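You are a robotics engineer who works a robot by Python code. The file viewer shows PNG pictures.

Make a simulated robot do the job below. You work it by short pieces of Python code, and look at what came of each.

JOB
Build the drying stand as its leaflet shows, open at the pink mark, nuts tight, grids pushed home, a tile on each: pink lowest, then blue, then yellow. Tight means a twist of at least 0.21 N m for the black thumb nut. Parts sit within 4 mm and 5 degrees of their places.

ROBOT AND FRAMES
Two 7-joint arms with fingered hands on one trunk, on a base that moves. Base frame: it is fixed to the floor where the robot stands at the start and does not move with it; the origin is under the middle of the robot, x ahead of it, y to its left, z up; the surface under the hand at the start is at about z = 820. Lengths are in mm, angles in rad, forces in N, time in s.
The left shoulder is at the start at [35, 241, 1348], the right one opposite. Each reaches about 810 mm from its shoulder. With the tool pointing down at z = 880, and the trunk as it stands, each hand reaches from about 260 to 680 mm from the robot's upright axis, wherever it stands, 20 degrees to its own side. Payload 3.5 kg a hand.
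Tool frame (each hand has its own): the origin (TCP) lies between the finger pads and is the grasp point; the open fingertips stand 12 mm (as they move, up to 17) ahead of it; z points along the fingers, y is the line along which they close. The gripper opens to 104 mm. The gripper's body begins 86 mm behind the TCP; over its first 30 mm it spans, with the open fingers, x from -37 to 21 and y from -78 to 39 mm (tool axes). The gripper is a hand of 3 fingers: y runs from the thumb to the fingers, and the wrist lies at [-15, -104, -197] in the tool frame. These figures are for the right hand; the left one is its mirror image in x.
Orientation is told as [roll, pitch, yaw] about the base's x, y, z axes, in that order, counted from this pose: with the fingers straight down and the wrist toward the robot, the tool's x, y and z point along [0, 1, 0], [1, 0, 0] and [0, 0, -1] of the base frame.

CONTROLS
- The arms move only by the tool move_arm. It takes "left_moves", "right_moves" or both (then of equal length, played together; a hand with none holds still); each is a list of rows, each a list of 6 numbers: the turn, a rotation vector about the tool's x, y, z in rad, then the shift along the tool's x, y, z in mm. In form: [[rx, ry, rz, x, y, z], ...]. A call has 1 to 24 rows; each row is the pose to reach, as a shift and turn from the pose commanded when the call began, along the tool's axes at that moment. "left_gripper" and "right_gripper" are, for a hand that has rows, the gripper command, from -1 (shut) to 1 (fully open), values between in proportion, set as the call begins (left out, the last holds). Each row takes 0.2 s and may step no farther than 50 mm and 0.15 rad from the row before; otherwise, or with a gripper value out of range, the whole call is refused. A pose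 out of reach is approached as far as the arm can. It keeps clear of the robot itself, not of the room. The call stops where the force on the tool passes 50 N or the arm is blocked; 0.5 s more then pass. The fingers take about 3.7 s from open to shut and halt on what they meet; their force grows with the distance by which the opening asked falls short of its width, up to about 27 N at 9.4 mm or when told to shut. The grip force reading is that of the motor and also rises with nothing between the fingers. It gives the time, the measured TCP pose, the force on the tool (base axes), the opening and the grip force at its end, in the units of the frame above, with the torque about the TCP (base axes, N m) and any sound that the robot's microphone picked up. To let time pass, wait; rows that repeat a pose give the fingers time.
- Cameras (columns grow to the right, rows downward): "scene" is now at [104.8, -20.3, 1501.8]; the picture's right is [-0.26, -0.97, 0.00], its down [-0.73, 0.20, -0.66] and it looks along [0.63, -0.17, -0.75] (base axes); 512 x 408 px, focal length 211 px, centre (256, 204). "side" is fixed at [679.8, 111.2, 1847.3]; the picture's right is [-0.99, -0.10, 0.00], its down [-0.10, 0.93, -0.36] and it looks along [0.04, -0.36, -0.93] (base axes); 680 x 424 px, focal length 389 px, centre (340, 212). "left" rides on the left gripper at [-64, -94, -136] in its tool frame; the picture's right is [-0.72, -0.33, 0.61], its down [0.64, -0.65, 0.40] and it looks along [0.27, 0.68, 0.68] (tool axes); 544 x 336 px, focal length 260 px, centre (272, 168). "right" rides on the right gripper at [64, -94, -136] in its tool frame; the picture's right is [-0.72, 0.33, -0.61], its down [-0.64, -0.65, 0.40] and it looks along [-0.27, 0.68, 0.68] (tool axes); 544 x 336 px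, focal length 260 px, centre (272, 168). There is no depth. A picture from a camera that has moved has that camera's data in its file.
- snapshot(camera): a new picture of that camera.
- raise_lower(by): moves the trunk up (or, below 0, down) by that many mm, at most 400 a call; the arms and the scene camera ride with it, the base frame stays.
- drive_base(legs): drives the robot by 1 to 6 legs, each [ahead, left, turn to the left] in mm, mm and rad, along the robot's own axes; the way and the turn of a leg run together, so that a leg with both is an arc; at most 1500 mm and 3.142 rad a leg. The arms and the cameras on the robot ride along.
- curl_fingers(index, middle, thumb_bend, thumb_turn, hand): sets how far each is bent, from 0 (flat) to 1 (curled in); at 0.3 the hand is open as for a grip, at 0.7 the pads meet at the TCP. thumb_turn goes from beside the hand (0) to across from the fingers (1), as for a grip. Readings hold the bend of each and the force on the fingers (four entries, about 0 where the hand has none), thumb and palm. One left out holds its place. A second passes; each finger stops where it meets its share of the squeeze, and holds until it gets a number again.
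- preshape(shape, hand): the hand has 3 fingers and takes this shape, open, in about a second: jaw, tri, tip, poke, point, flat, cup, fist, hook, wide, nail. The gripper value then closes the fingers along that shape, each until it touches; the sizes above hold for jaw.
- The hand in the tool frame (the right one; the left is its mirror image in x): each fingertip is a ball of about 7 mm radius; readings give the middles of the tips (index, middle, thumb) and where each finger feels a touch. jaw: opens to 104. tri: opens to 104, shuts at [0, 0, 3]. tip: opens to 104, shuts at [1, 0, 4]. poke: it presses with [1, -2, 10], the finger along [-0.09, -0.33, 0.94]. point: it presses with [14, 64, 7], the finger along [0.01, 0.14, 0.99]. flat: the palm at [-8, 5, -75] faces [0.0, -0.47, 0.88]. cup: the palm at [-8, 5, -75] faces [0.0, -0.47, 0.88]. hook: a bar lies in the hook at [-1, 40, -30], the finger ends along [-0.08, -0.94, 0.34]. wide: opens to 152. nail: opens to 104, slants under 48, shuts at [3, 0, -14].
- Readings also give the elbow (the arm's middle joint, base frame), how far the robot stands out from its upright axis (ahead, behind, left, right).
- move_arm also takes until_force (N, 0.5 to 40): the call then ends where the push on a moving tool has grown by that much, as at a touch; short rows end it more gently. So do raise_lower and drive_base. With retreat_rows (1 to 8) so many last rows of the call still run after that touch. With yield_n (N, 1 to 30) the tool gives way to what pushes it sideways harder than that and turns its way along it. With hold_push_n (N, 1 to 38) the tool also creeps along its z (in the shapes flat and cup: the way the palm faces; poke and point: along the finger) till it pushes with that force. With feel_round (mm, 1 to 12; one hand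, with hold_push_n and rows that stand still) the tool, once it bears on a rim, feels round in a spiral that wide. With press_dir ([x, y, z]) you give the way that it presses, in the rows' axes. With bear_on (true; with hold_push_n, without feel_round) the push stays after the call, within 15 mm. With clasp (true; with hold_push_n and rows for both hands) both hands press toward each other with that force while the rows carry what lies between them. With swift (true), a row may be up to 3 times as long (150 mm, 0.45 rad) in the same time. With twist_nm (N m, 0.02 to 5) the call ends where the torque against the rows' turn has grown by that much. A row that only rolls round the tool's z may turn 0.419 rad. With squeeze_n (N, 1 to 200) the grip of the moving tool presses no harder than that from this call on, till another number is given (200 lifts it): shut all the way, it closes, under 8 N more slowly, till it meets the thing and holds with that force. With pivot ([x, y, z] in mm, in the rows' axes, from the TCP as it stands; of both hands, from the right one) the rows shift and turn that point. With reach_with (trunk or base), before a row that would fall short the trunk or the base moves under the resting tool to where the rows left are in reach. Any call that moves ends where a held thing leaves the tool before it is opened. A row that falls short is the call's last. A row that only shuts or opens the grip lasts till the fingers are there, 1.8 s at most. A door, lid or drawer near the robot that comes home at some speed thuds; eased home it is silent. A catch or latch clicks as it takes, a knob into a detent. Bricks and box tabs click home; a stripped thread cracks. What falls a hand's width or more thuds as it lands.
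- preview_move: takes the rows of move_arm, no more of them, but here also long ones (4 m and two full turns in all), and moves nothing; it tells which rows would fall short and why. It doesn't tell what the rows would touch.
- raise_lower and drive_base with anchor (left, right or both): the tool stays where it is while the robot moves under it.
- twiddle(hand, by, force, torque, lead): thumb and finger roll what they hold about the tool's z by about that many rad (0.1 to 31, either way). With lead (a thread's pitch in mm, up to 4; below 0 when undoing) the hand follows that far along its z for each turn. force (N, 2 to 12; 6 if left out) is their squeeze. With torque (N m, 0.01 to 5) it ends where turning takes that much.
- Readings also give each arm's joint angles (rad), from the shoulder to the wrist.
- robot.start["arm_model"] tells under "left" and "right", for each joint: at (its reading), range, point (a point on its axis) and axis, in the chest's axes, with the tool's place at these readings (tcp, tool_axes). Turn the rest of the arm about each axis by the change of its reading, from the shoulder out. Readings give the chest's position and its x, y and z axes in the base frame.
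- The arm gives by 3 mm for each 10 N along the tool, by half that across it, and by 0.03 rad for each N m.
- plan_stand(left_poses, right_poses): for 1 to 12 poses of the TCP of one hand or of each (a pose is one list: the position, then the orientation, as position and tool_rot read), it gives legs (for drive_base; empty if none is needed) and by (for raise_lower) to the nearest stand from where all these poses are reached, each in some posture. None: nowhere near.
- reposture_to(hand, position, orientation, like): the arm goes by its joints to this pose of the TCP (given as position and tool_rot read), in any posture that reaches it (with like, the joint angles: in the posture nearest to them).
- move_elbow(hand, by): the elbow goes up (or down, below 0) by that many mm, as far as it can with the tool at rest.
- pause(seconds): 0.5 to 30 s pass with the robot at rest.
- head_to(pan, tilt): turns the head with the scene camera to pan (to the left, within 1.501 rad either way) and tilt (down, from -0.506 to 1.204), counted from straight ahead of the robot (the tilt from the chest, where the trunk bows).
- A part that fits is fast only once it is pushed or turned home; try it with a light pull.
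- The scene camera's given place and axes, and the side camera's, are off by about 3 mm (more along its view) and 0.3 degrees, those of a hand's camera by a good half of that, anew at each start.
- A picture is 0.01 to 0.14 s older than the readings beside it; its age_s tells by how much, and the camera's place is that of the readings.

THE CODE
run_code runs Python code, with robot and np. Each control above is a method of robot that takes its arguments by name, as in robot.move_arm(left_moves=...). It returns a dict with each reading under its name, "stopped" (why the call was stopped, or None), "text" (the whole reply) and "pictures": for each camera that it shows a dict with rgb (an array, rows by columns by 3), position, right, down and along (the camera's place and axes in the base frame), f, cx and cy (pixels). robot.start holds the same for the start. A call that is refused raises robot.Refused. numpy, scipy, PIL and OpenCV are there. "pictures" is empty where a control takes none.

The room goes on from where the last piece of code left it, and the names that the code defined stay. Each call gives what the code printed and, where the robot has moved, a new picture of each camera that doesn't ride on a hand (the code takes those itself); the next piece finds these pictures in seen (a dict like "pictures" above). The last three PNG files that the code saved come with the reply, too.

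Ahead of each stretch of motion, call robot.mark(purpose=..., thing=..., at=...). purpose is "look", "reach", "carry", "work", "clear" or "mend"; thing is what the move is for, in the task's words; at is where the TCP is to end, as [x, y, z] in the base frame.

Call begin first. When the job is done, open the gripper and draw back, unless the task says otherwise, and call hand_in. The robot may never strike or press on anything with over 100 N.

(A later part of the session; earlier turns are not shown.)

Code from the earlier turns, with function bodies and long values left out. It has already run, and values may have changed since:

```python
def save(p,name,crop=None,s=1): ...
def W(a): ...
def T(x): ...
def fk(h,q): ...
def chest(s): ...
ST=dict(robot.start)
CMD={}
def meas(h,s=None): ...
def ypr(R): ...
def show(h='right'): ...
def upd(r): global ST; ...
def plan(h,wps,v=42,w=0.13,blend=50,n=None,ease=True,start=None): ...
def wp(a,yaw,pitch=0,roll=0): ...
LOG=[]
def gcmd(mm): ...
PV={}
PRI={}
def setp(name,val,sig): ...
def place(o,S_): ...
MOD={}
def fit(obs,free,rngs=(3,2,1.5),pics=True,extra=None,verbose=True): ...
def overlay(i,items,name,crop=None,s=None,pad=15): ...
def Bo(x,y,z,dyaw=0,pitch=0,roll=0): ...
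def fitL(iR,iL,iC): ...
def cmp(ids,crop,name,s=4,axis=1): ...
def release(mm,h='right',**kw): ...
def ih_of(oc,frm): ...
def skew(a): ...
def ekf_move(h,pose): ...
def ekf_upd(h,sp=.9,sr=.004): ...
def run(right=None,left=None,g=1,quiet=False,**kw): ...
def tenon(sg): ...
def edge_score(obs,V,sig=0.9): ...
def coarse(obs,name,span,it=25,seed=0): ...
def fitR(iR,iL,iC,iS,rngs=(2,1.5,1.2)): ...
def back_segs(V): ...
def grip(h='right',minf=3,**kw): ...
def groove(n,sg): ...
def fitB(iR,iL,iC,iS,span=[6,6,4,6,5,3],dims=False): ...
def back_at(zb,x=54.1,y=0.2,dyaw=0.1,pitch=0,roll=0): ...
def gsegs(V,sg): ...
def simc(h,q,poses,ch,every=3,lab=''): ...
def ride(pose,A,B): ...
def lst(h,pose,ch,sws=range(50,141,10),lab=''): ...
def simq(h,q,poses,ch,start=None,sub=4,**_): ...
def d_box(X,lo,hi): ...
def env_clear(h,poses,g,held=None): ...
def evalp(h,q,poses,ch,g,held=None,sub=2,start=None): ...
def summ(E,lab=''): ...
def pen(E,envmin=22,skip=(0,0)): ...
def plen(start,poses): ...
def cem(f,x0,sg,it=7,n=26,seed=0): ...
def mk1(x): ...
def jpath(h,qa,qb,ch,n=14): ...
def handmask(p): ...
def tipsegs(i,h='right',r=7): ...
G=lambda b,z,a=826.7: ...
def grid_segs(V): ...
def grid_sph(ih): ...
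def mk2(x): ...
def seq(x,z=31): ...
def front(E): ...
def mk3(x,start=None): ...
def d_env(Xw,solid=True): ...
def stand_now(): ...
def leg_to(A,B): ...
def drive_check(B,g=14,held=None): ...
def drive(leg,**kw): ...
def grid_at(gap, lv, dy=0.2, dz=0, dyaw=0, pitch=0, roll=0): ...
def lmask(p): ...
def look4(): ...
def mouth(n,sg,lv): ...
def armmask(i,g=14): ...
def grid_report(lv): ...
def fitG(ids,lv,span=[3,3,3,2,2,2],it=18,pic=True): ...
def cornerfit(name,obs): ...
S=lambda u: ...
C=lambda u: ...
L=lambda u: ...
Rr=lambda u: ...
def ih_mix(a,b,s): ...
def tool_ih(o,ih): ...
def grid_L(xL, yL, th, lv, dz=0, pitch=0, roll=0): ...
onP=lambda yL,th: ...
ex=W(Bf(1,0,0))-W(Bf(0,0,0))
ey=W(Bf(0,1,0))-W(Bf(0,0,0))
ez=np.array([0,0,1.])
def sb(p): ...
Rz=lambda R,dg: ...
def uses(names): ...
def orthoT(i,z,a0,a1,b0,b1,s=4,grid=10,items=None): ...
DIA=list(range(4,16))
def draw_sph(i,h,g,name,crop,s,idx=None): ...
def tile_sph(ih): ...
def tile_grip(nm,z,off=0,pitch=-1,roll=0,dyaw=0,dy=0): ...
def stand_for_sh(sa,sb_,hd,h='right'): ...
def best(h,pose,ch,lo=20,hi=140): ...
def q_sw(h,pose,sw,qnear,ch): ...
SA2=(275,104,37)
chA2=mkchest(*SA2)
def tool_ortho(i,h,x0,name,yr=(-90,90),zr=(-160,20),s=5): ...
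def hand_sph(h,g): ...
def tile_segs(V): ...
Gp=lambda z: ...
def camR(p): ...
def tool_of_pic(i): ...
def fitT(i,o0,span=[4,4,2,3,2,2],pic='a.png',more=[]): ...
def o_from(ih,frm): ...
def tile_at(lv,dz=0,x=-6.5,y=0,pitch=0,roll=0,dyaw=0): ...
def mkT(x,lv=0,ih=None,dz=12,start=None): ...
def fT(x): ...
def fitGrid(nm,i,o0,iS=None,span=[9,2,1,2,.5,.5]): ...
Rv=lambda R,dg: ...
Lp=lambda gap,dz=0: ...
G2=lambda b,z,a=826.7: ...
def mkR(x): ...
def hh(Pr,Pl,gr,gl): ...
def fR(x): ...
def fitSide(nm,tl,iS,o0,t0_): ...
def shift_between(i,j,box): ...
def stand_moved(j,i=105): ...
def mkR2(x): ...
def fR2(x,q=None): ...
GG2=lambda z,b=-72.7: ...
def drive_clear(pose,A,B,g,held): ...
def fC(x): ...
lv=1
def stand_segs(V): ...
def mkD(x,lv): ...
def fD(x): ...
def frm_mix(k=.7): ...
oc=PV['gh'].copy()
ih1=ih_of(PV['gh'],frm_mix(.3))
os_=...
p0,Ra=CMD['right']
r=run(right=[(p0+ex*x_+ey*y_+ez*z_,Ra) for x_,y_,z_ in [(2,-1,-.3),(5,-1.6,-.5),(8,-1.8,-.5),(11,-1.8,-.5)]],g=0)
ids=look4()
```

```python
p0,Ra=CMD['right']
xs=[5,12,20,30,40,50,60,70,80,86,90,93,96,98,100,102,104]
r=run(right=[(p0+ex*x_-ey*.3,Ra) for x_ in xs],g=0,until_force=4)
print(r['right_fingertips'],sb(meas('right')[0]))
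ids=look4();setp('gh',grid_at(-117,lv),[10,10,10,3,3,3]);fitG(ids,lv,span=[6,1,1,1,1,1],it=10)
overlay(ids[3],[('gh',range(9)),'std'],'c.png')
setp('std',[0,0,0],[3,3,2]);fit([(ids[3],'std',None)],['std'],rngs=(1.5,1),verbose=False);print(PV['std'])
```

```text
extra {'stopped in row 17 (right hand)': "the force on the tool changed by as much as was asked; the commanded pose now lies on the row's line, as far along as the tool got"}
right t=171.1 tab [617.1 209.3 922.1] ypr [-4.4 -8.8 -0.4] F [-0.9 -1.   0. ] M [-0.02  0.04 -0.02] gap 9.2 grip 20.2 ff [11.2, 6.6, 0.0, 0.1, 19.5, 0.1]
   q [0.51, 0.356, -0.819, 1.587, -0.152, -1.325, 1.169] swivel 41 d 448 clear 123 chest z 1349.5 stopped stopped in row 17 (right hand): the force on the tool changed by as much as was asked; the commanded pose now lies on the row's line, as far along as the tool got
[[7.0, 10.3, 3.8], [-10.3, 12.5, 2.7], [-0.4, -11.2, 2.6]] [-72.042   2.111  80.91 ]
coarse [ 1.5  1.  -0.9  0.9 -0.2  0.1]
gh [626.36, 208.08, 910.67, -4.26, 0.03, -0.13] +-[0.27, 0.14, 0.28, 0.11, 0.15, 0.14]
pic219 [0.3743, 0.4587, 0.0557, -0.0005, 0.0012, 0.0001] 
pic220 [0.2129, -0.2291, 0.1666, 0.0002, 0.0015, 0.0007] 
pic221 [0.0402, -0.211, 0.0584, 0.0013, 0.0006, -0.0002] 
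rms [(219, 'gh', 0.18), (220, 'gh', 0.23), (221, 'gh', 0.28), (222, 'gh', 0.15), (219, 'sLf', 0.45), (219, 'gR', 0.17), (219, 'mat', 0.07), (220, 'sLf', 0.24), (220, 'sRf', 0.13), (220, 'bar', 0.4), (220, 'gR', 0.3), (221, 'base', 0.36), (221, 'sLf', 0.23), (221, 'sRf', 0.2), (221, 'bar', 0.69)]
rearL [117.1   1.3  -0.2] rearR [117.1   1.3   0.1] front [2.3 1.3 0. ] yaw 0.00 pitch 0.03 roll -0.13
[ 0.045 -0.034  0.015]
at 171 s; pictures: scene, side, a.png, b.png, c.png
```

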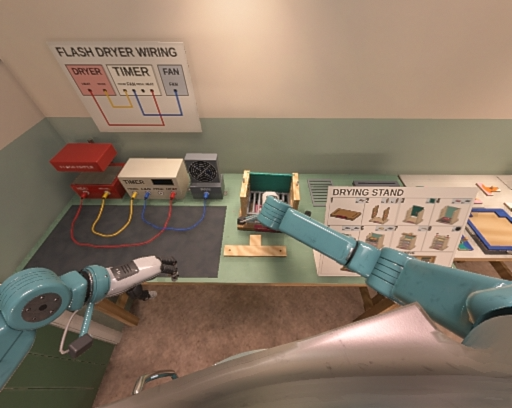

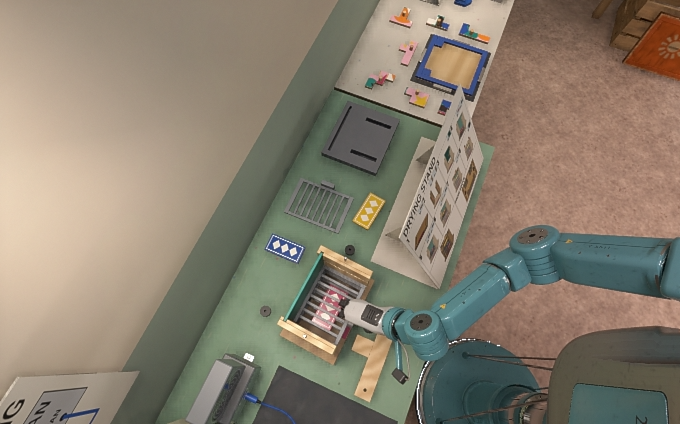

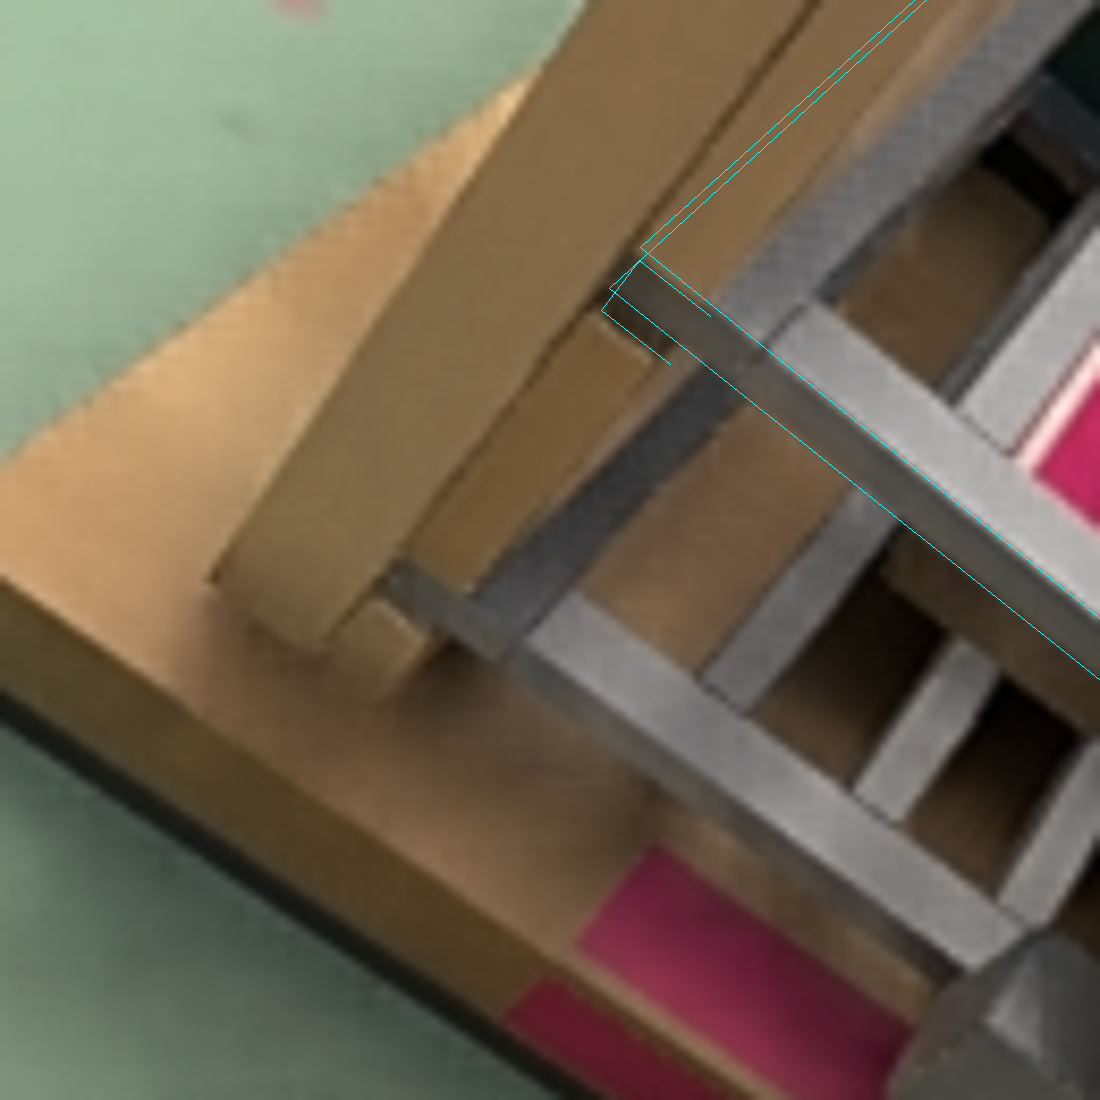

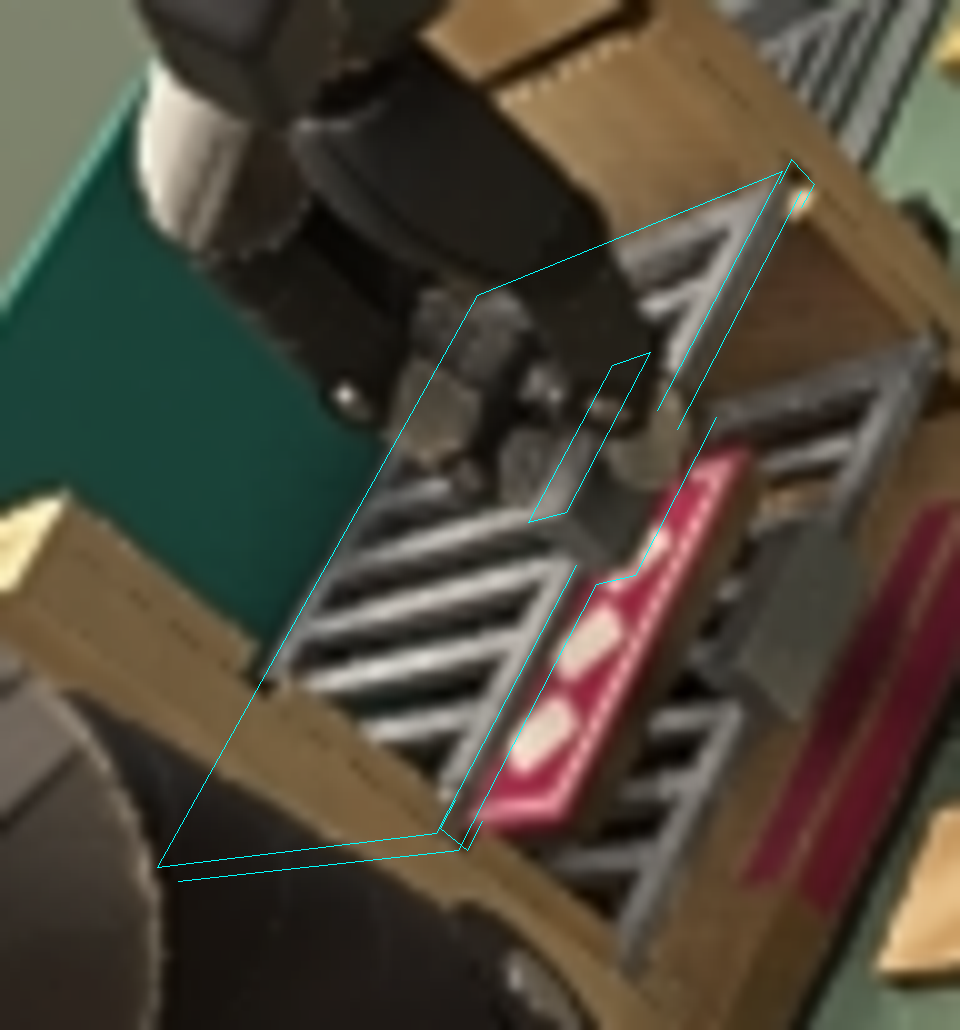

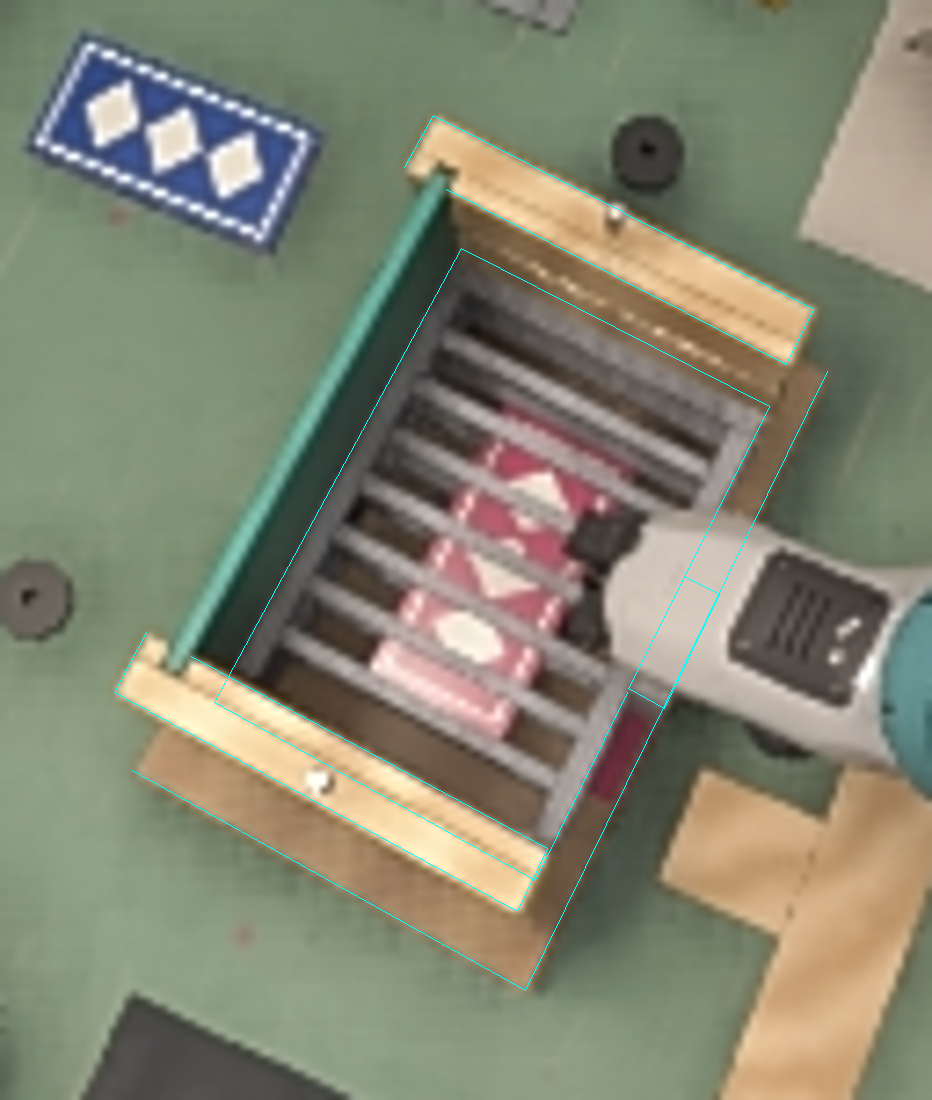

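```python
PV['gB']=PV['gh'].copy();PRI['gB']=PRI['gh'];MOD['gB']=lambda V:place(V['gB'],grid_segs(V));GB0=PV['gB'].copy()
Gb=lambda z:tile_grip('blue',z,off=-1,roll=0,dy=-14.5,pitch=-.4)
SBn=stand_now();p0,Ra=CMD['right']
QA=wp([850,215,1060],74,-1,0);QB=ride(QA,SA2,SBn);print(T(QB[0]),ypr(QB[1]))
P1=plan('right',[(p0+ez*35,Ra),wp([614,203,1010],14,-7,0),wp([622,178,1060],35,-4,0),QB],blend=[25,40,40],v=38,w=.12)
E=evalp('right',ST['right_joint angles'],P1,chest(ST),84);summ(E,'lift');qB=E['q'][-1];print(drive_clear(QB,SBn,SA2,84,None))
iht=ih_of(PV['blue'],Gb(831.5));iht=(iht[0]+[0,4,0],iht[1]);HT=tile_sph(iht);GG=(88,12)
P2=plan('right',[Gb(960),Gb(831)],start=QA,blend=80)
def mkTa(start,x,lv):
    a=T(start[0]);y_=ypr(start[1])
    return plan('right',[(W([a[0],a[1],max(885,a[2]+10)]),start[1]),wp([a[0]+x[0],a[1]+x[1],x[2]],y_[0]+x[3],x[4],x[5]),tool_ih(Bo(x[6],x[7],x[8],x[9],x[10],x[11]),iht),tool_ih(tile_at(lv,50,x=-14,pitch=-1.5),iht),tool_ih(tile_at(lv,9,x=-9,pitch=-.5),iht)],start=start,blend=[10,60,50,20],v=32,w=.1)
for sw in (75,85,95):
    s=q_sw('right',QA,sw,qB,chA2);print('elbow up by',s[2][2]-(fk('right',qB)[2][3]@chest(ST)[1].T+chest(ST)[0])[2])
    E=evalp('right',s[0],P2,chA2,84,start=QA);summ(E,' down');qP=E['q'][-1]
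    E=evalp('right',qP,mkTa(Gb(831),[0,50,1055,-15,3,0,-15,0,208,8,0,-5],1),chA2,GG,HT,start=Gb(831));summ(E,' carry')
print(np.round(E['env']))
```

```text
[ 638.442  131.908 1060.   ] [52.522 -1.     0.   ]
lift n=11 sw 41..59 dmax 437 leaf 106 env 32 margin 0.61 q6max -1.14 sing2 0.74 maxdq 0.20 [ 0.79  0.83 -0.68  1.66  1.14 -1.15 -0.13]
24.96701308517075
elbow up by 46.64059323979768
 down n=8 sw 76..83 dmax 535 leaf 48 env 26 margin 0.86 q6max -0.74 sing2 0.47 maxdq 0.23 [ 0.61  0.84 -0.98  1.01  1.89 -0.74 -1.32]
 carry n=24 sw 84..94 dmax 525 leaf 58 env 8 margin 0.07 q6max -0.74 sing2 0.42 maxdq 0.28 [ 1.24  0.46 -1.99  2.01  0.58 -1.75  2.48]
elbow up by 79.25747782257281
 down n=8 sw 86..93 dmax 535 leaf 69 env 26 margin 0.78 q6max -0.66 sing2 0.43 maxdq 0.25 [ 0.73  0.88 -1.22  1.01  2.08 -0.66 -1.38]
 carry n=24 sw 94..94 dmax 525 leaf 63 env 8 margin 0.11 q6max -0.64 sing2 0.38 maxdq 0.27 [ 1.24  0.46 -1.99  2.01  0.58 -1.75  2.48]
elbow up by 112.32276398686713
 down n=8 sw 95..102 dmax 535 leaf 86 env 26 margin 0.59 q6max -0.58 sing2 0.42 maxdq 0.27 [ 0.84  0.89 -1.44  1.01  2.27 -0.6  -1.45]
 carry n=24 sw 103..94 dmax 525 leaf 63 env 8 margin 0.12 q6max -0.55 sing2 0.38 maxdq 0.29 [ 1.24  0.46 -1.99  2.01  0.58 -1.75  2.48]
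[27. 27. 27. 27. 29. 31. 33. 35. 36. 35. 34. 33. 34. 35. 40. 44. 50. 57. 53. 49. 46. 43. 41. 40. 39. 38. 38. 37. 37. 36. 36. 37. 38. 39. 37. 35. 35. 36. 34.
 32. 25. 21. 16. 13. 11. 10.  9.  8.]
at 171 s; pictures: none, as the robot has not moved
```

```python
robot.mark(purpose='clear',thing='second grid',at=(p0+ez*35).tolist())
release(26)
robot.mark(purpose='reach',thing='blue tile',at=Gb(831).__getitem__(0).tolist())
r=run(right=P1,right_gripper=gcmd(84))
r=upd(robot.move_elbow(hand='right',by=80));show();ekf_upd('right')
leg,cl=drive_check(SA2,84);assert cl>18
drive(leg)
P2=plan('right',[Gb(970),Gb(849)],blend=80,v=38)
E=evalp('right',ST['right_joint angles'],P2+[Gb(831)],chest(ST),84);summ(E);assert E['env'].min()>18 and E['cl'].min()>35
r=run(right=P2)
ids=look4();print(r['right_fingertips'],r['right_bend'])
fit([(125,'blue',DIA),(ids[0],'blue',[1,2,16]+DIA)],['blue'],rngs=(4,3,2,1))
overlay(ids[0],[('blue',range(18)),tipsegs(ids[0])],'a.png')
ihx=fitT(ids[0],list(PV['blue'])+[0,0],pic=None)
print([np.round(ihx[1].T@(np.array(tp)-ihx[0]),1).tolist() for tp in ST['right_fingertips']],T(meas('right')[0]-CMD['right'][0]))
overlay(ids[3],[('gB',range(9)),'std'],'c.png')
```

```text
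right t=172.2 tab [618.  208.9 922.6] ypr [-4.4 -8.9 -0.5] F [0.3 0.5 0. ] M [0.02 0.01 0.01] gap 26.8 grip 0.1 ff [0.0, 0.0, 0.1, 0.1, 0.0, 0.1]
   q [0.511, 0.358, -0.819, 1.587, -0.154, -1.323, 1.169] swivel 41 d 448 clear 122 chest z 1349.5 stopped None
  off by [1.972 0.451 2.614]
right t=174.7 tab [ 640.4  132.4 1062.6] ypr [52.6 -0.9  0. ] F [ 0.  -0.1  0.1] M [0.03 0.02 0.  ] gap 85.1 grip 0.0 ff [0.1, 0.1, 0.0, 0.0, 0.0, 0.0]
   q [0.794, 0.822, -0.674, 1.655, 1.138, -1.157, -0.131] swivel 59 d 435 clear 109 chest z 1349.6 stopped None
right t=176.0 tab [ 640.7  132.3 1062.3] ypr [52.4 -0.9 -0. ] F [-0.2  0.3 -0.4] M [0.   0.   0.01] gap 85.1 grip 0.1 ff [0.1, 0.0, 0.0, 0.0, 0.0, 0.1]
   q [1.225, 0.993, -1.33, 1.658, 1.353, -0.841, 0.005] swivel 84 d 435 clear 109 chest z 1348.6 stopped None
drive [ 64.1 238.2  15.5] -> (275, 104, 37) [ 130.55 -214.93    0.37] {'right': 27, 'left': 170, 'arm': 109}
stand [271.1 106.3  36.9] None
right t=178.2 tab [ 847.3  217.2 1062.6] ypr [73.8 -0.9  0. ] F [0.3 0.6 1. ] M [-0.02  0.02 -0.02] gap 85.1 grip 0.1 ff [0.1, 0.0, 0.1, 0.0, 0.0, 0.0]
   q [1.222, 0.995, -1.326, 1.658, 1.354, -0.841, 0.002] swivel 84 d 435 clear 167 chest z 1349.8 stopped None
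 n=10 sw 85..92 dmax 539 leaf 65 env 26 margin 0.78 q6max -0.67 sing2 0.43 maxdq 0.21 [ 0.73  0.86 -1.2   0.97  2.08 -0.68 -1.4 ]
right t=180.4 tab [859.6  89.8 849.5] ypr [90.5 -0.3  0.1] F [0.3 0.1 0.1] M [0.01 0.01 0.  ] gap 85.1 grip 0.1 ff [0.1, 0.0, 0.0, 0.1, 0.0, 0.0]
   q [0.744, 0.916, -1.21, 1.063, 2.044, -0.688, -1.323] swivel 93 d 529 clear 76 chest z 1349.9 stopped None
[[6.2, 48.7, 4.2], [-11.2, 48.4, 3.9], [-0.4, -50.2, 3.3]] [0.38, 0.38, 0.37, 0.98]
blue [859.7, 105.15, 829.37, 90.18] +-[0.26, 0.29, 0.59, 0.21]
pic223 [0.0355, 0.1514, -0.0095, -0.0001, 0.0002, 0.0001] 
rms [(125, 'blue', 0.08), (223, 'blue', 0.15)]
coarse [0. 0. 0. 0. 0. 0.]
tile [859.6 105.  829.6  90.1   0.7  -0.1] stand [177.6 -83.9 -11.7] in hand [ 0.2 15.  20.2] [-0.2  1.1 -0.3]
[[33.4, 6.2, 16.6], [33.2, -11.2, 16.9], [-65.5, -1.0, 15.7]] [ 0.468 -0.445  0.238]
at 180 s; pictures: scene, side, a.png, c.png
```

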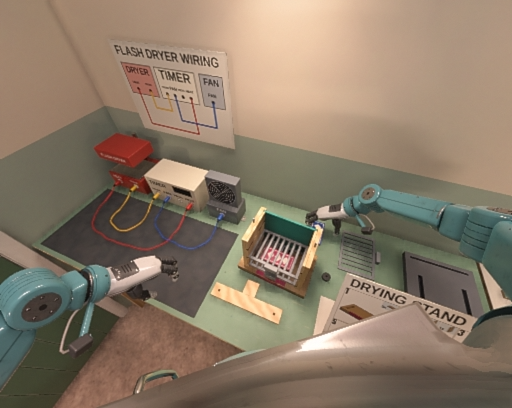

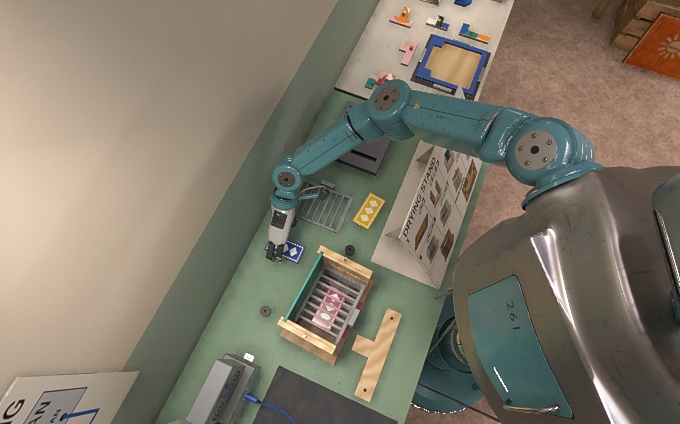

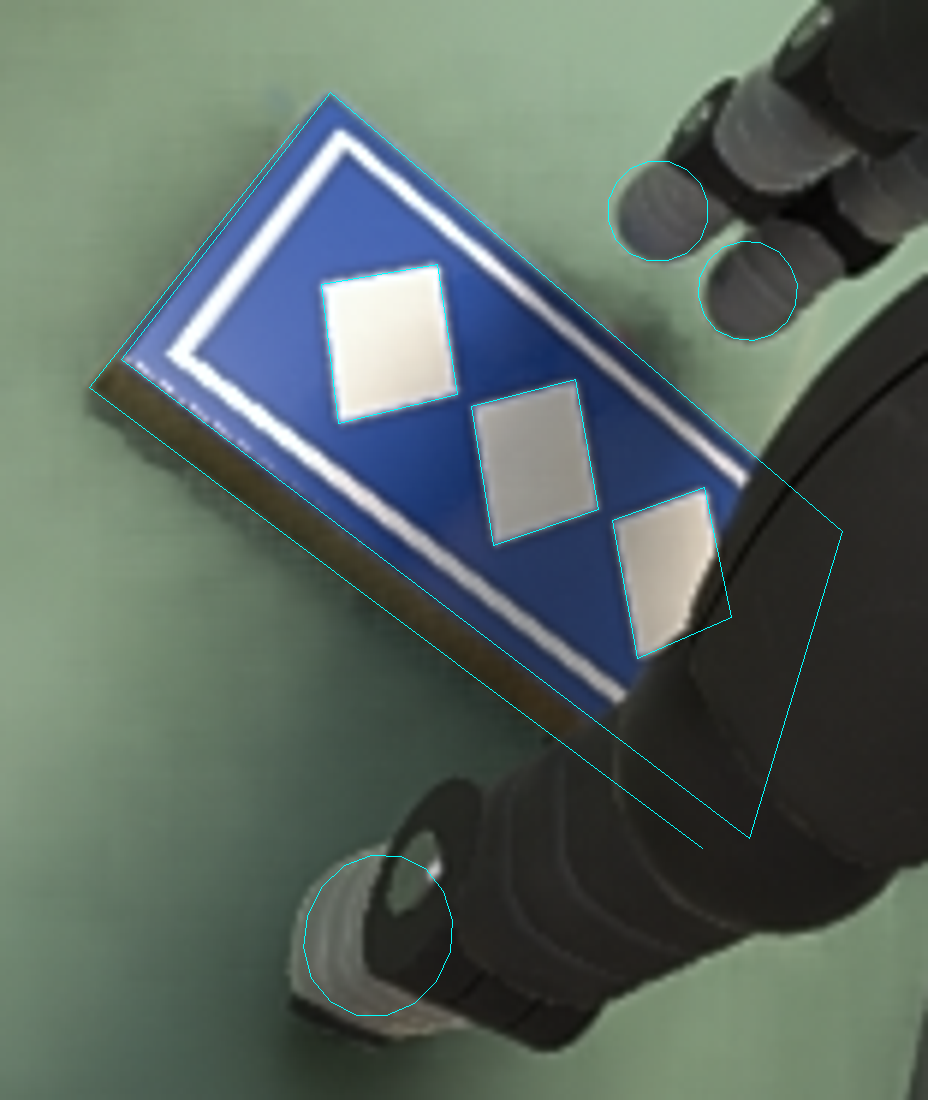

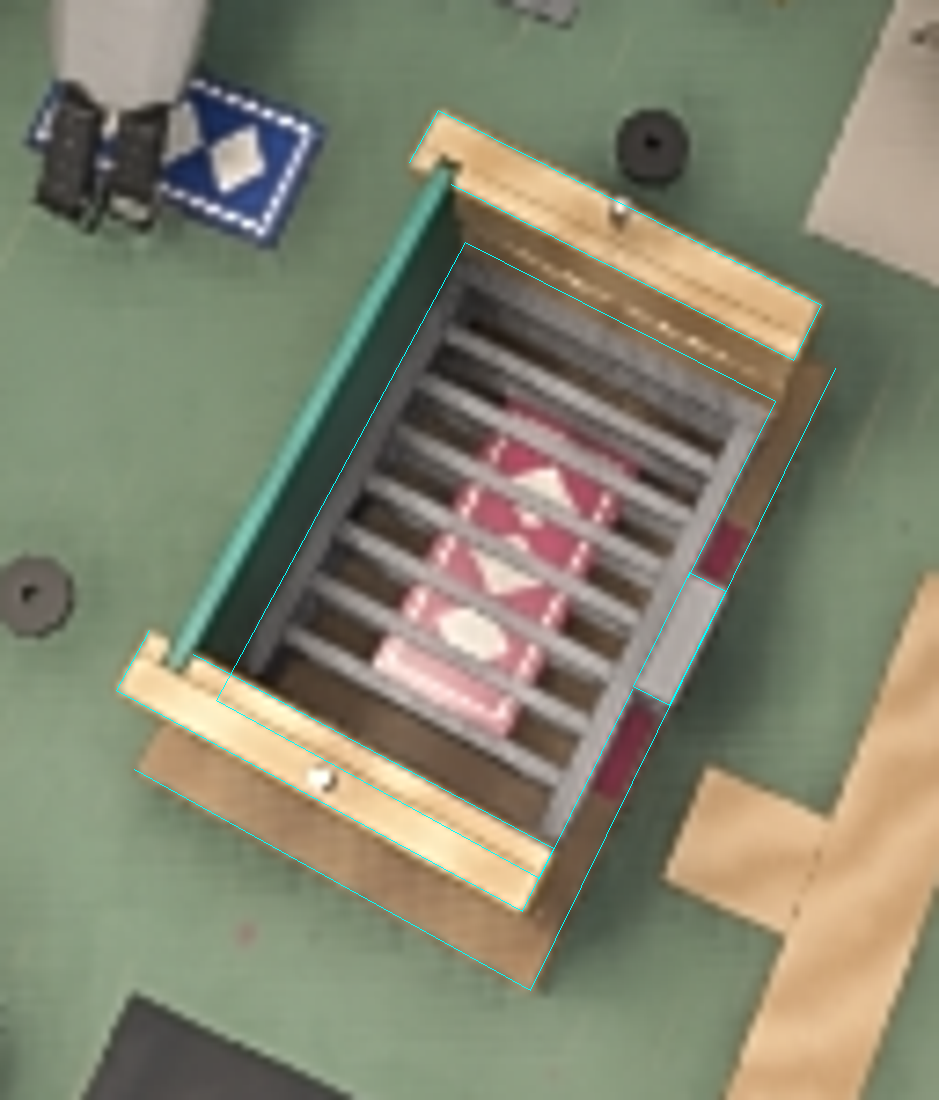

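```python
Gb=lambda z:tile_grip('blue',z,off=-1,roll=0,dy=-13.3,pitch=-.4)
r=run(right=[Gb(845),Gb(840),Gb(835),Gb(832)],squeeze_n=12,until_force=3)
assert not r['stopped'] and max(r['right_finger forces'])<1.5
r=upd(robot.curl_fingers(hand='right',thumb_bend=0.665));show();print(r['right_fingertips'],r['right_bend'],r.get('right_touch'))
ids=look4();o=PV['blue'];iht=fitT(ids[0],[o[0],o[1]+4,830,o[3],0,0])
```

```text
right t=181.7 tab [857.6  92.  832.1] ypr [89.9 -0.3  0.1] F [-1.  -0.1  0.7] M [0.05 0.01 0.02] gap 85.0 grip 0.1 ff [0.0, 0.9, 0.1, 0.0, 0.1, 0.1]
   q [0.717, 0.864, -1.187, 0.986, 2.058, -0.684, -1.374] swivel 92 d 538 clear 64 chest z 1349.9 stopped None
right t=182.9 tab [859.7  91.4 834.1] ypr [89.9  0.  -0. ] F [ 1.1 -2.   5. ] M [-0.1   0.01  0.01] gap 53.1 grip 2.8 ff [0.0, 0.1, 0.0, 0.0, 4.6, 0.1]
   q [0.724, 0.869, -1.192, 0.991, 2.049, -0.684, -1.361] swivel 92 d 538 clear 66 chest z 1349.9 stopped None
[[6.2, 48.7, 4.2], [-11.2, 48.4, 3.9], [1.7, -18.5, 5.0]] [0.38, 0.38, 0.66, 1.0] [None, None, [4.7, -21.9, 13.8]]
coarse [ 0.3 -3.8 -1.  -0.7 -0.6 -1. ]
tile [859.6 104.3 830.4  90.1   0.7  -0.1] stand [177.7 -84.7 -10.8] in hand [ 0.5 14.2  4.2] [-0.   0.7  0.2]
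at 183 s; pictures: scene, side, a.png
```

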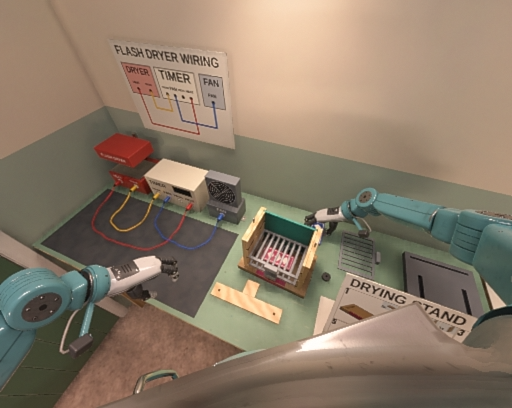

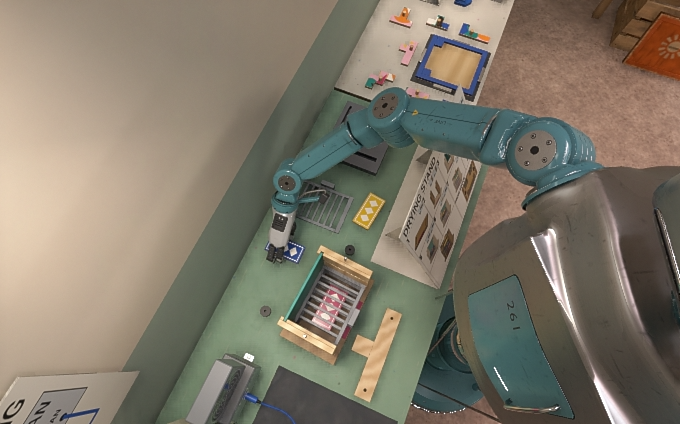

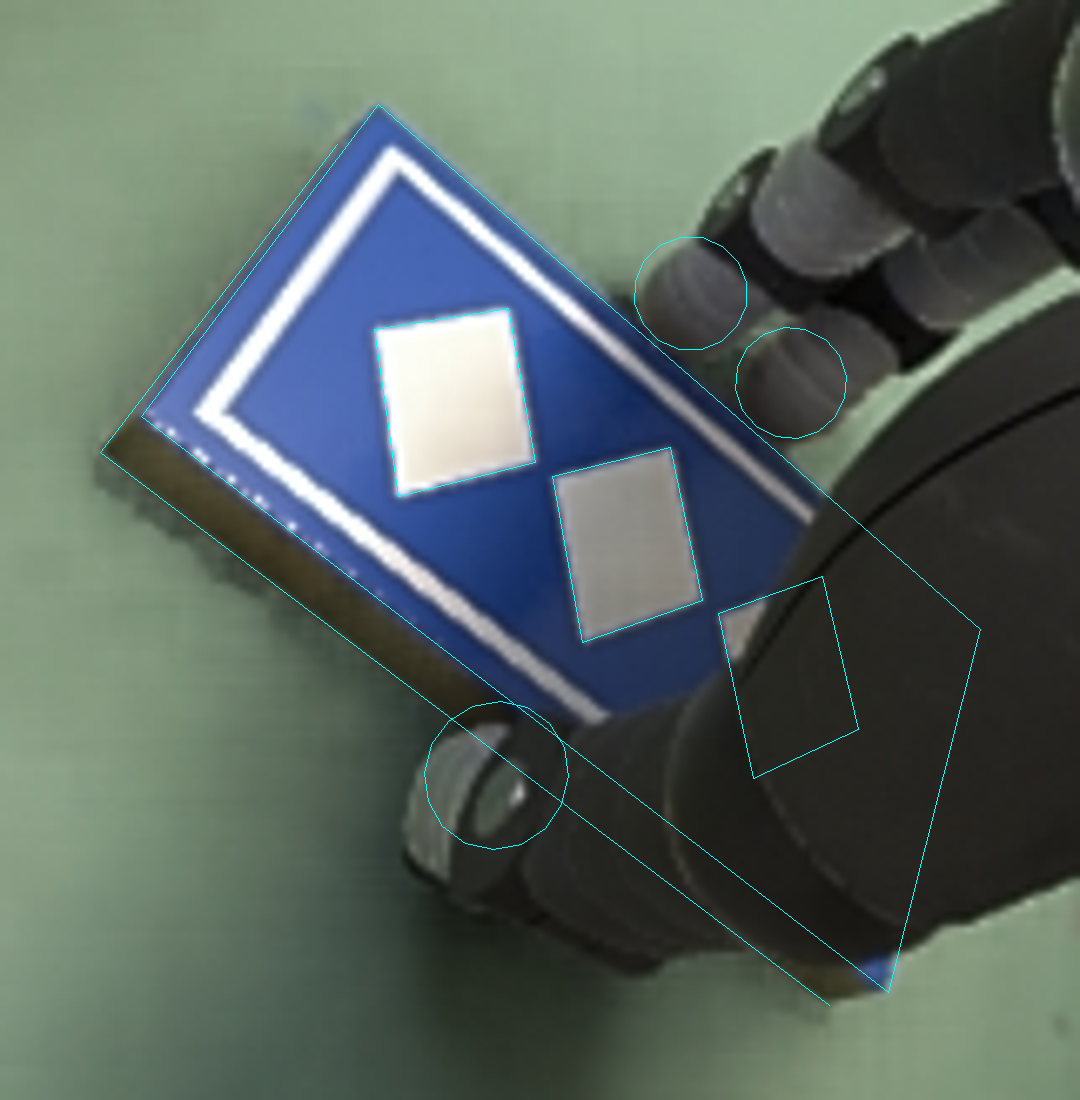

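```python
p0,Ra=CMD['right']
r=run(right=[(p0+ez*.6,Ra)],g=0);print(r['right_fingertips'],r['right_bend'],r.get('right_touch'))
ids=look4();o=PV['blue'];iht=fitT(ids[0],[o[0],o[1]+4,830,o[3],0,0])
```

```text
right t=183.7 tab [857.8  91.6 833.2] ypr [90.  -0.2  0.1] F [0.6 0.2 1. ] M [ 0.02 -0.03  0.01] gap 51.8 grip 0.1 ff [0.2, 0.1, 0.1, 0.0, 0.6, 0.0]
   q [0.719, 0.871, -1.189, 0.997, 2.053, -0.682, -1.365] swivel 92 d 537 clear 66 chest z 1349.8 stopped None
[[5.5, 50.3, 4.2], [-10.5, 50.4, 3.8], [0.2, -17.2, 2.5]] [0.37, 0.37, 0.64, 1.0] [None, None, [5.0, -19.8, 13.3]]
coarse [-1.4 -0.3 -0.4 -0.1 -0.6 -0.3]
tile [858.2 108.6 829.9  90.3   0.9   0. ] stand [175.9 -80.5 -11.3] in hand [-0.3 17.3  3.3] [-0.   1.1  0.2]
at 184 s; pictures: scene, side, a.png
```

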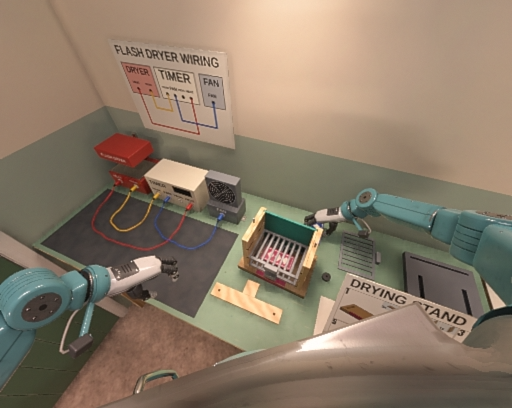

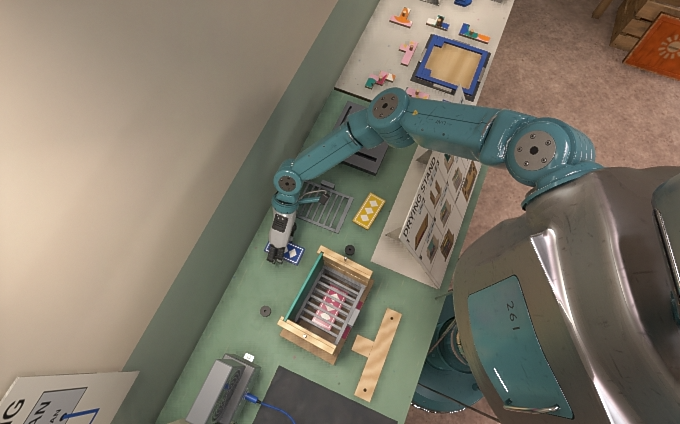

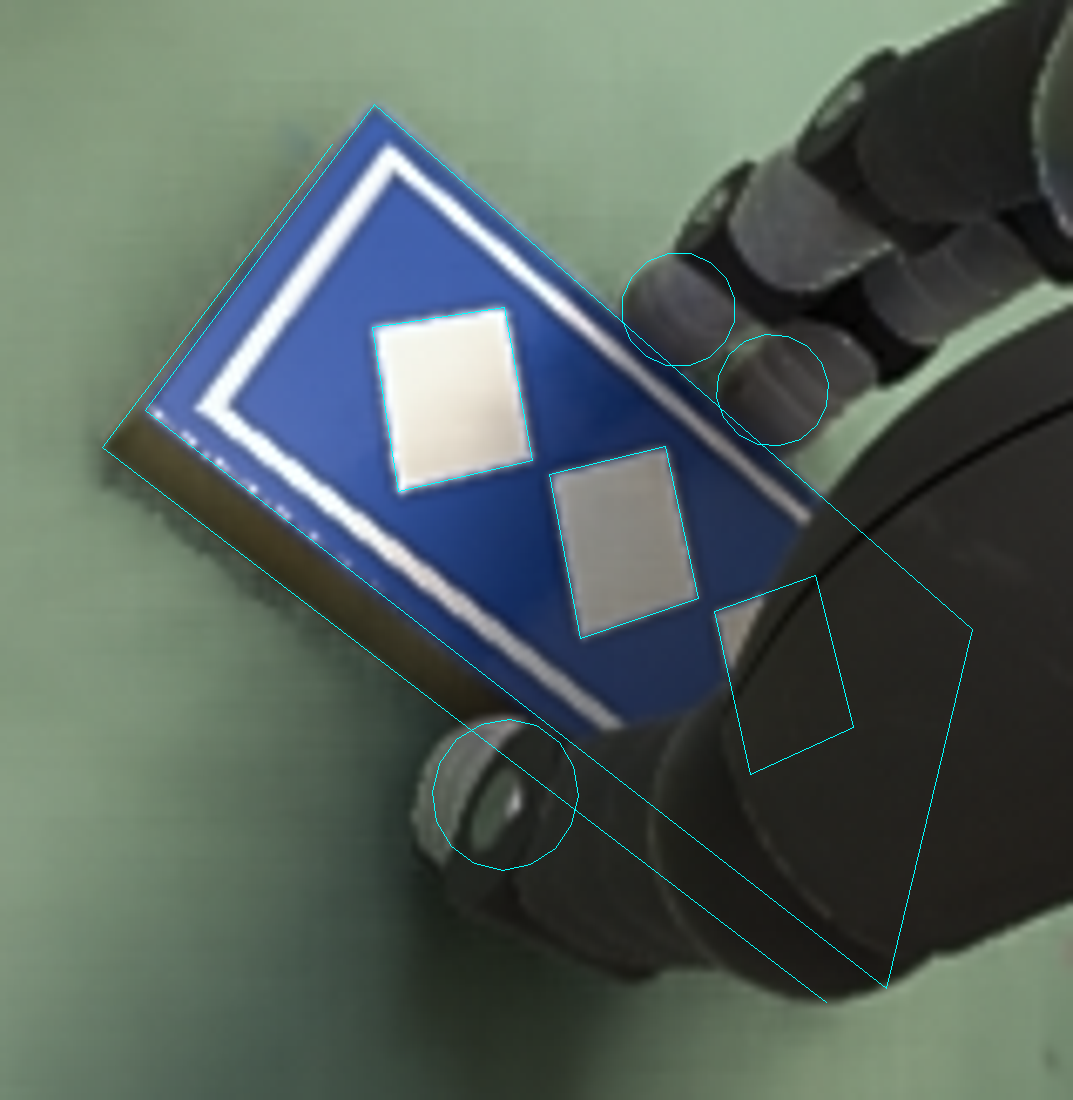

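```python
r=upd(robot.curl_fingers(hand='right',thumb_bend=0.675,index=0.395,middle=0.395));show();print(r['right_fingertips'],r['right_bend'],r.get('right_touch'))
ids=look4();iht=fitT(ids[0],PV['th'])
```

```text
right t=184.9 tab [857.4  92.2 833.2] ypr [90.  -0.3  0.1] F [-0.7 -1.   0.4] M [0.01 0.   0.  ] gap 46.0 grip 6.7 ff [2.8, 4.4, 0.1, 0.0, 7.0, 0.1]
   q [0.719, 0.869, -1.189, 0.997, 2.054, -0.682, -1.367] swivel 92 d 537 clear 65 chest z 1349.9 stopped None
[[6.2, 48.7, 4.4], [-9.6, 47.8, 4.3], [3.3, -12.2, 3.1]] [0.38, 0.39, 0.67, 1.0] [[5.7, 42.6, 4.0], [-10.2, 43.1, 3.7], [3.1, -6.2, 3.0]]
coarse [-1.1  0.7  0.2 -1.  -0.8  1. ]
tile [857.2 109.2 830.2  88.6   1.    0.1] stand [174.9 -79.9 -11. ] in hand [ 0.7 17.8  3.3] [ 0.   1.3 -1.4]
at 185 s; pictures: scene, side, a.png
```

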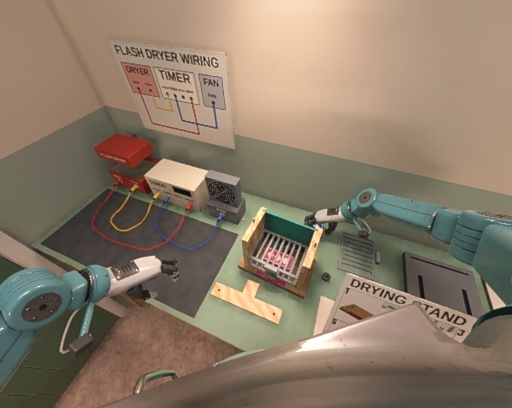

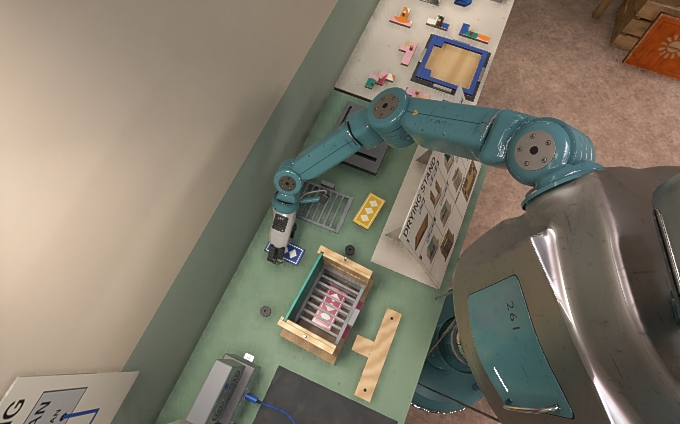

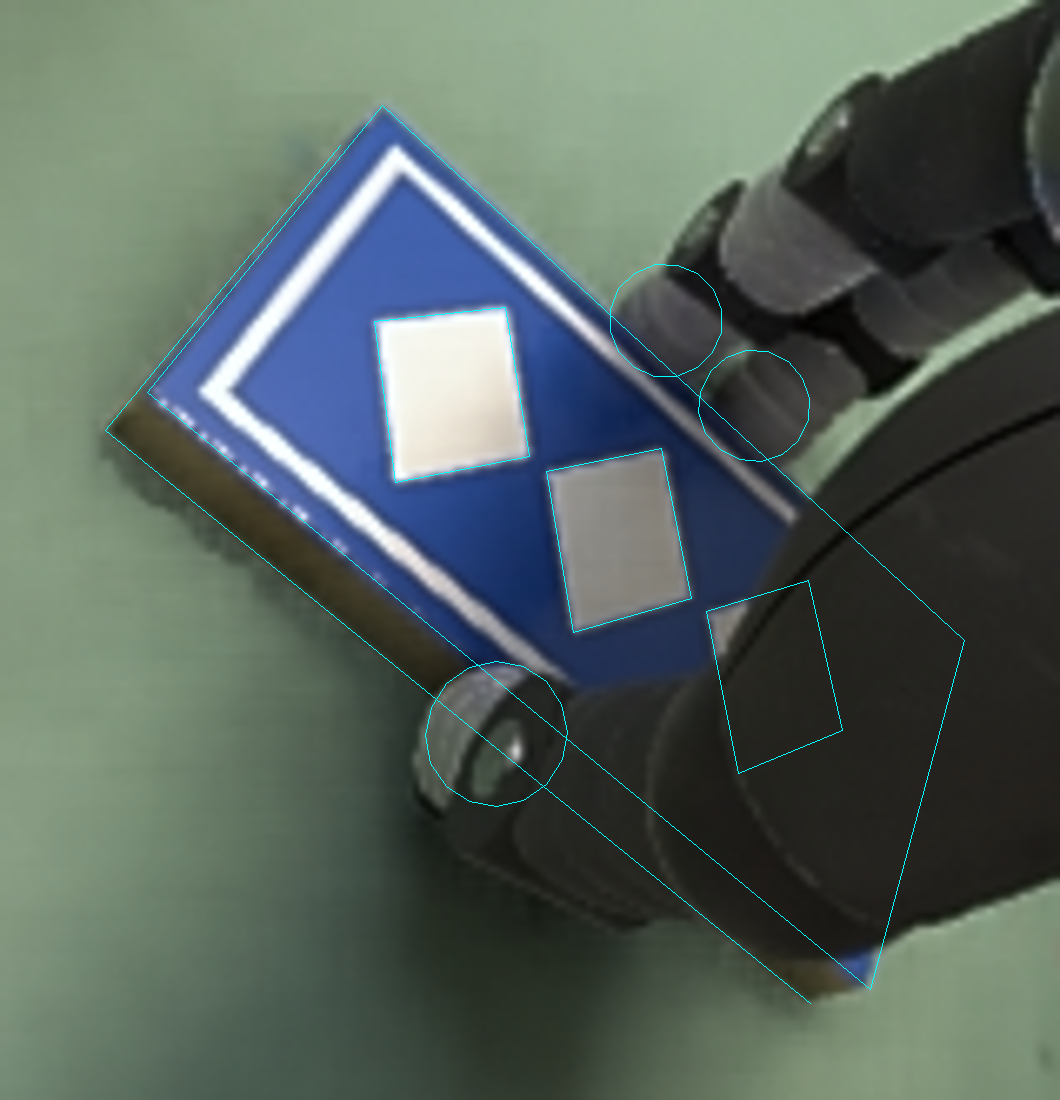

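```python
HT=tile_sph(iht);GG=(84,10);p0,Ra=CMD['right']
robot.mark(purpose='carry',thing='blue tile',at=tool_ih(tile_at(1,1),iht)[0].tolist())
L0=[(p0+ez*z_,Ra) for z_ in (4,12)]
Pa=L0+mkTa(L0[-1],[-4,50,1055,-15,3,0,-15,0,208,8,0,-5],1)
E=evalp('right',ST['right_joint angles'],Pa,chest(ST),GG,HT);summ(E);print(np.round(E['env']));assert E['env'].min()>5 and E['cl'].min()>35
if len(Pa)>24:
    r=run(right=[(p0+ez*z_,Ra) for z_ in (4,12,24,34)]);assert not r['stopped'] and r['right_finger forces'][4]>4
    Pa=mkTa(CMD['right'],[-4,50,1055,-15,3,0,-15,0,208,8,0,-5],1)
r=run(right=Pa)
ids=look4();iht=fitT(ids[0],o_from(iht,tool_of_pic(ids[0])),pic=None);fitGrid('gB',ids[0],GB0,span=[3,2,1,2,.5,.5])
overlay(ids[0],[('th',range(18)),('gB',range(18))],'a.png',crop=(60,40,400,336));print(sb(CMD['right'][0]),sb(meas('right')[0]),sb(tool_of_pic(ids[0])[0]))
```

```text
n=25 sw 92..94 dmax 536 leaf 60 env 8 margin 0.10 q6max -0.66 sing2 0.38 maxdq 0.29 [ 1.23  0.48 -1.99  2.02  0.54 -1.75  2.45]
[27. 27. 27. 27. 27. 27. 28. 29. 32. 34. 37. 39. 39. 38. 38. 38. 42. 45. 51. 56. 52. 49. 45. 42. 40. 39. 38. 37. 37. 36. 36. 36. 36. 36. 37. 38. 37. 35. 35.
 36. 34. 32. 25. 23. 17. 14. 12. 10.  9.  9.]
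right t=186.2 tab [859.6  92.2 866.9] ypr [89.9 -0.2  0. ] F [0.1 0.  0. ] M [ 0.02 -0.03 -0.01] gap 46.0 grip 7.3 ff [2.8, 4.4, 0.1, 0.0, 7.3, 0.1]
   q [0.759, 0.958, -1.21, 1.143, 1.993, -0.682, -1.234] swivel 93 d 519 clear 84 chest z 1349.9 stopped None
  off by [-2.412  0.175 -0.672]
right t=191.2 tab [659.5 202.9 931.1] ypr [-2.5 -2.  -0. ] F [-0.5  0.2 -0.5] M [-0.02  0.   -0.01] gap 45.9 grip 6.9 ff [2.8, 4.4, 0.0, 0.0, 7.1, 0.0]
   q [1.136, 0.506, -1.883, 2.028, 0.463, -1.806, 2.368] swivel 88 d 356 clear 48 chest z 1349.3 stopped None
coarse [-1.   0.3  0.4  1.2 -0.1 -1.6]
tile [676.5 203.6 929.4  -2.9  -1.   -2.1] stand [-12.3   0.8  88.2] in hand [ 0.9 16.7  2.6] [-2.2  1.1 -0.4]
coarse [-2.   1.4  1.  -0.1 -0.2  0.2]
239 gB front [-64.6   2.6  70.2] centre [-7.2  2.5 70.4] yaw -0.1
[-27.531  -1.313  90.232] [-29.245  -1.142  89.822] [-29.045  -0.661  90.166]
at 191 s; pictures: scene, side, a.png
```

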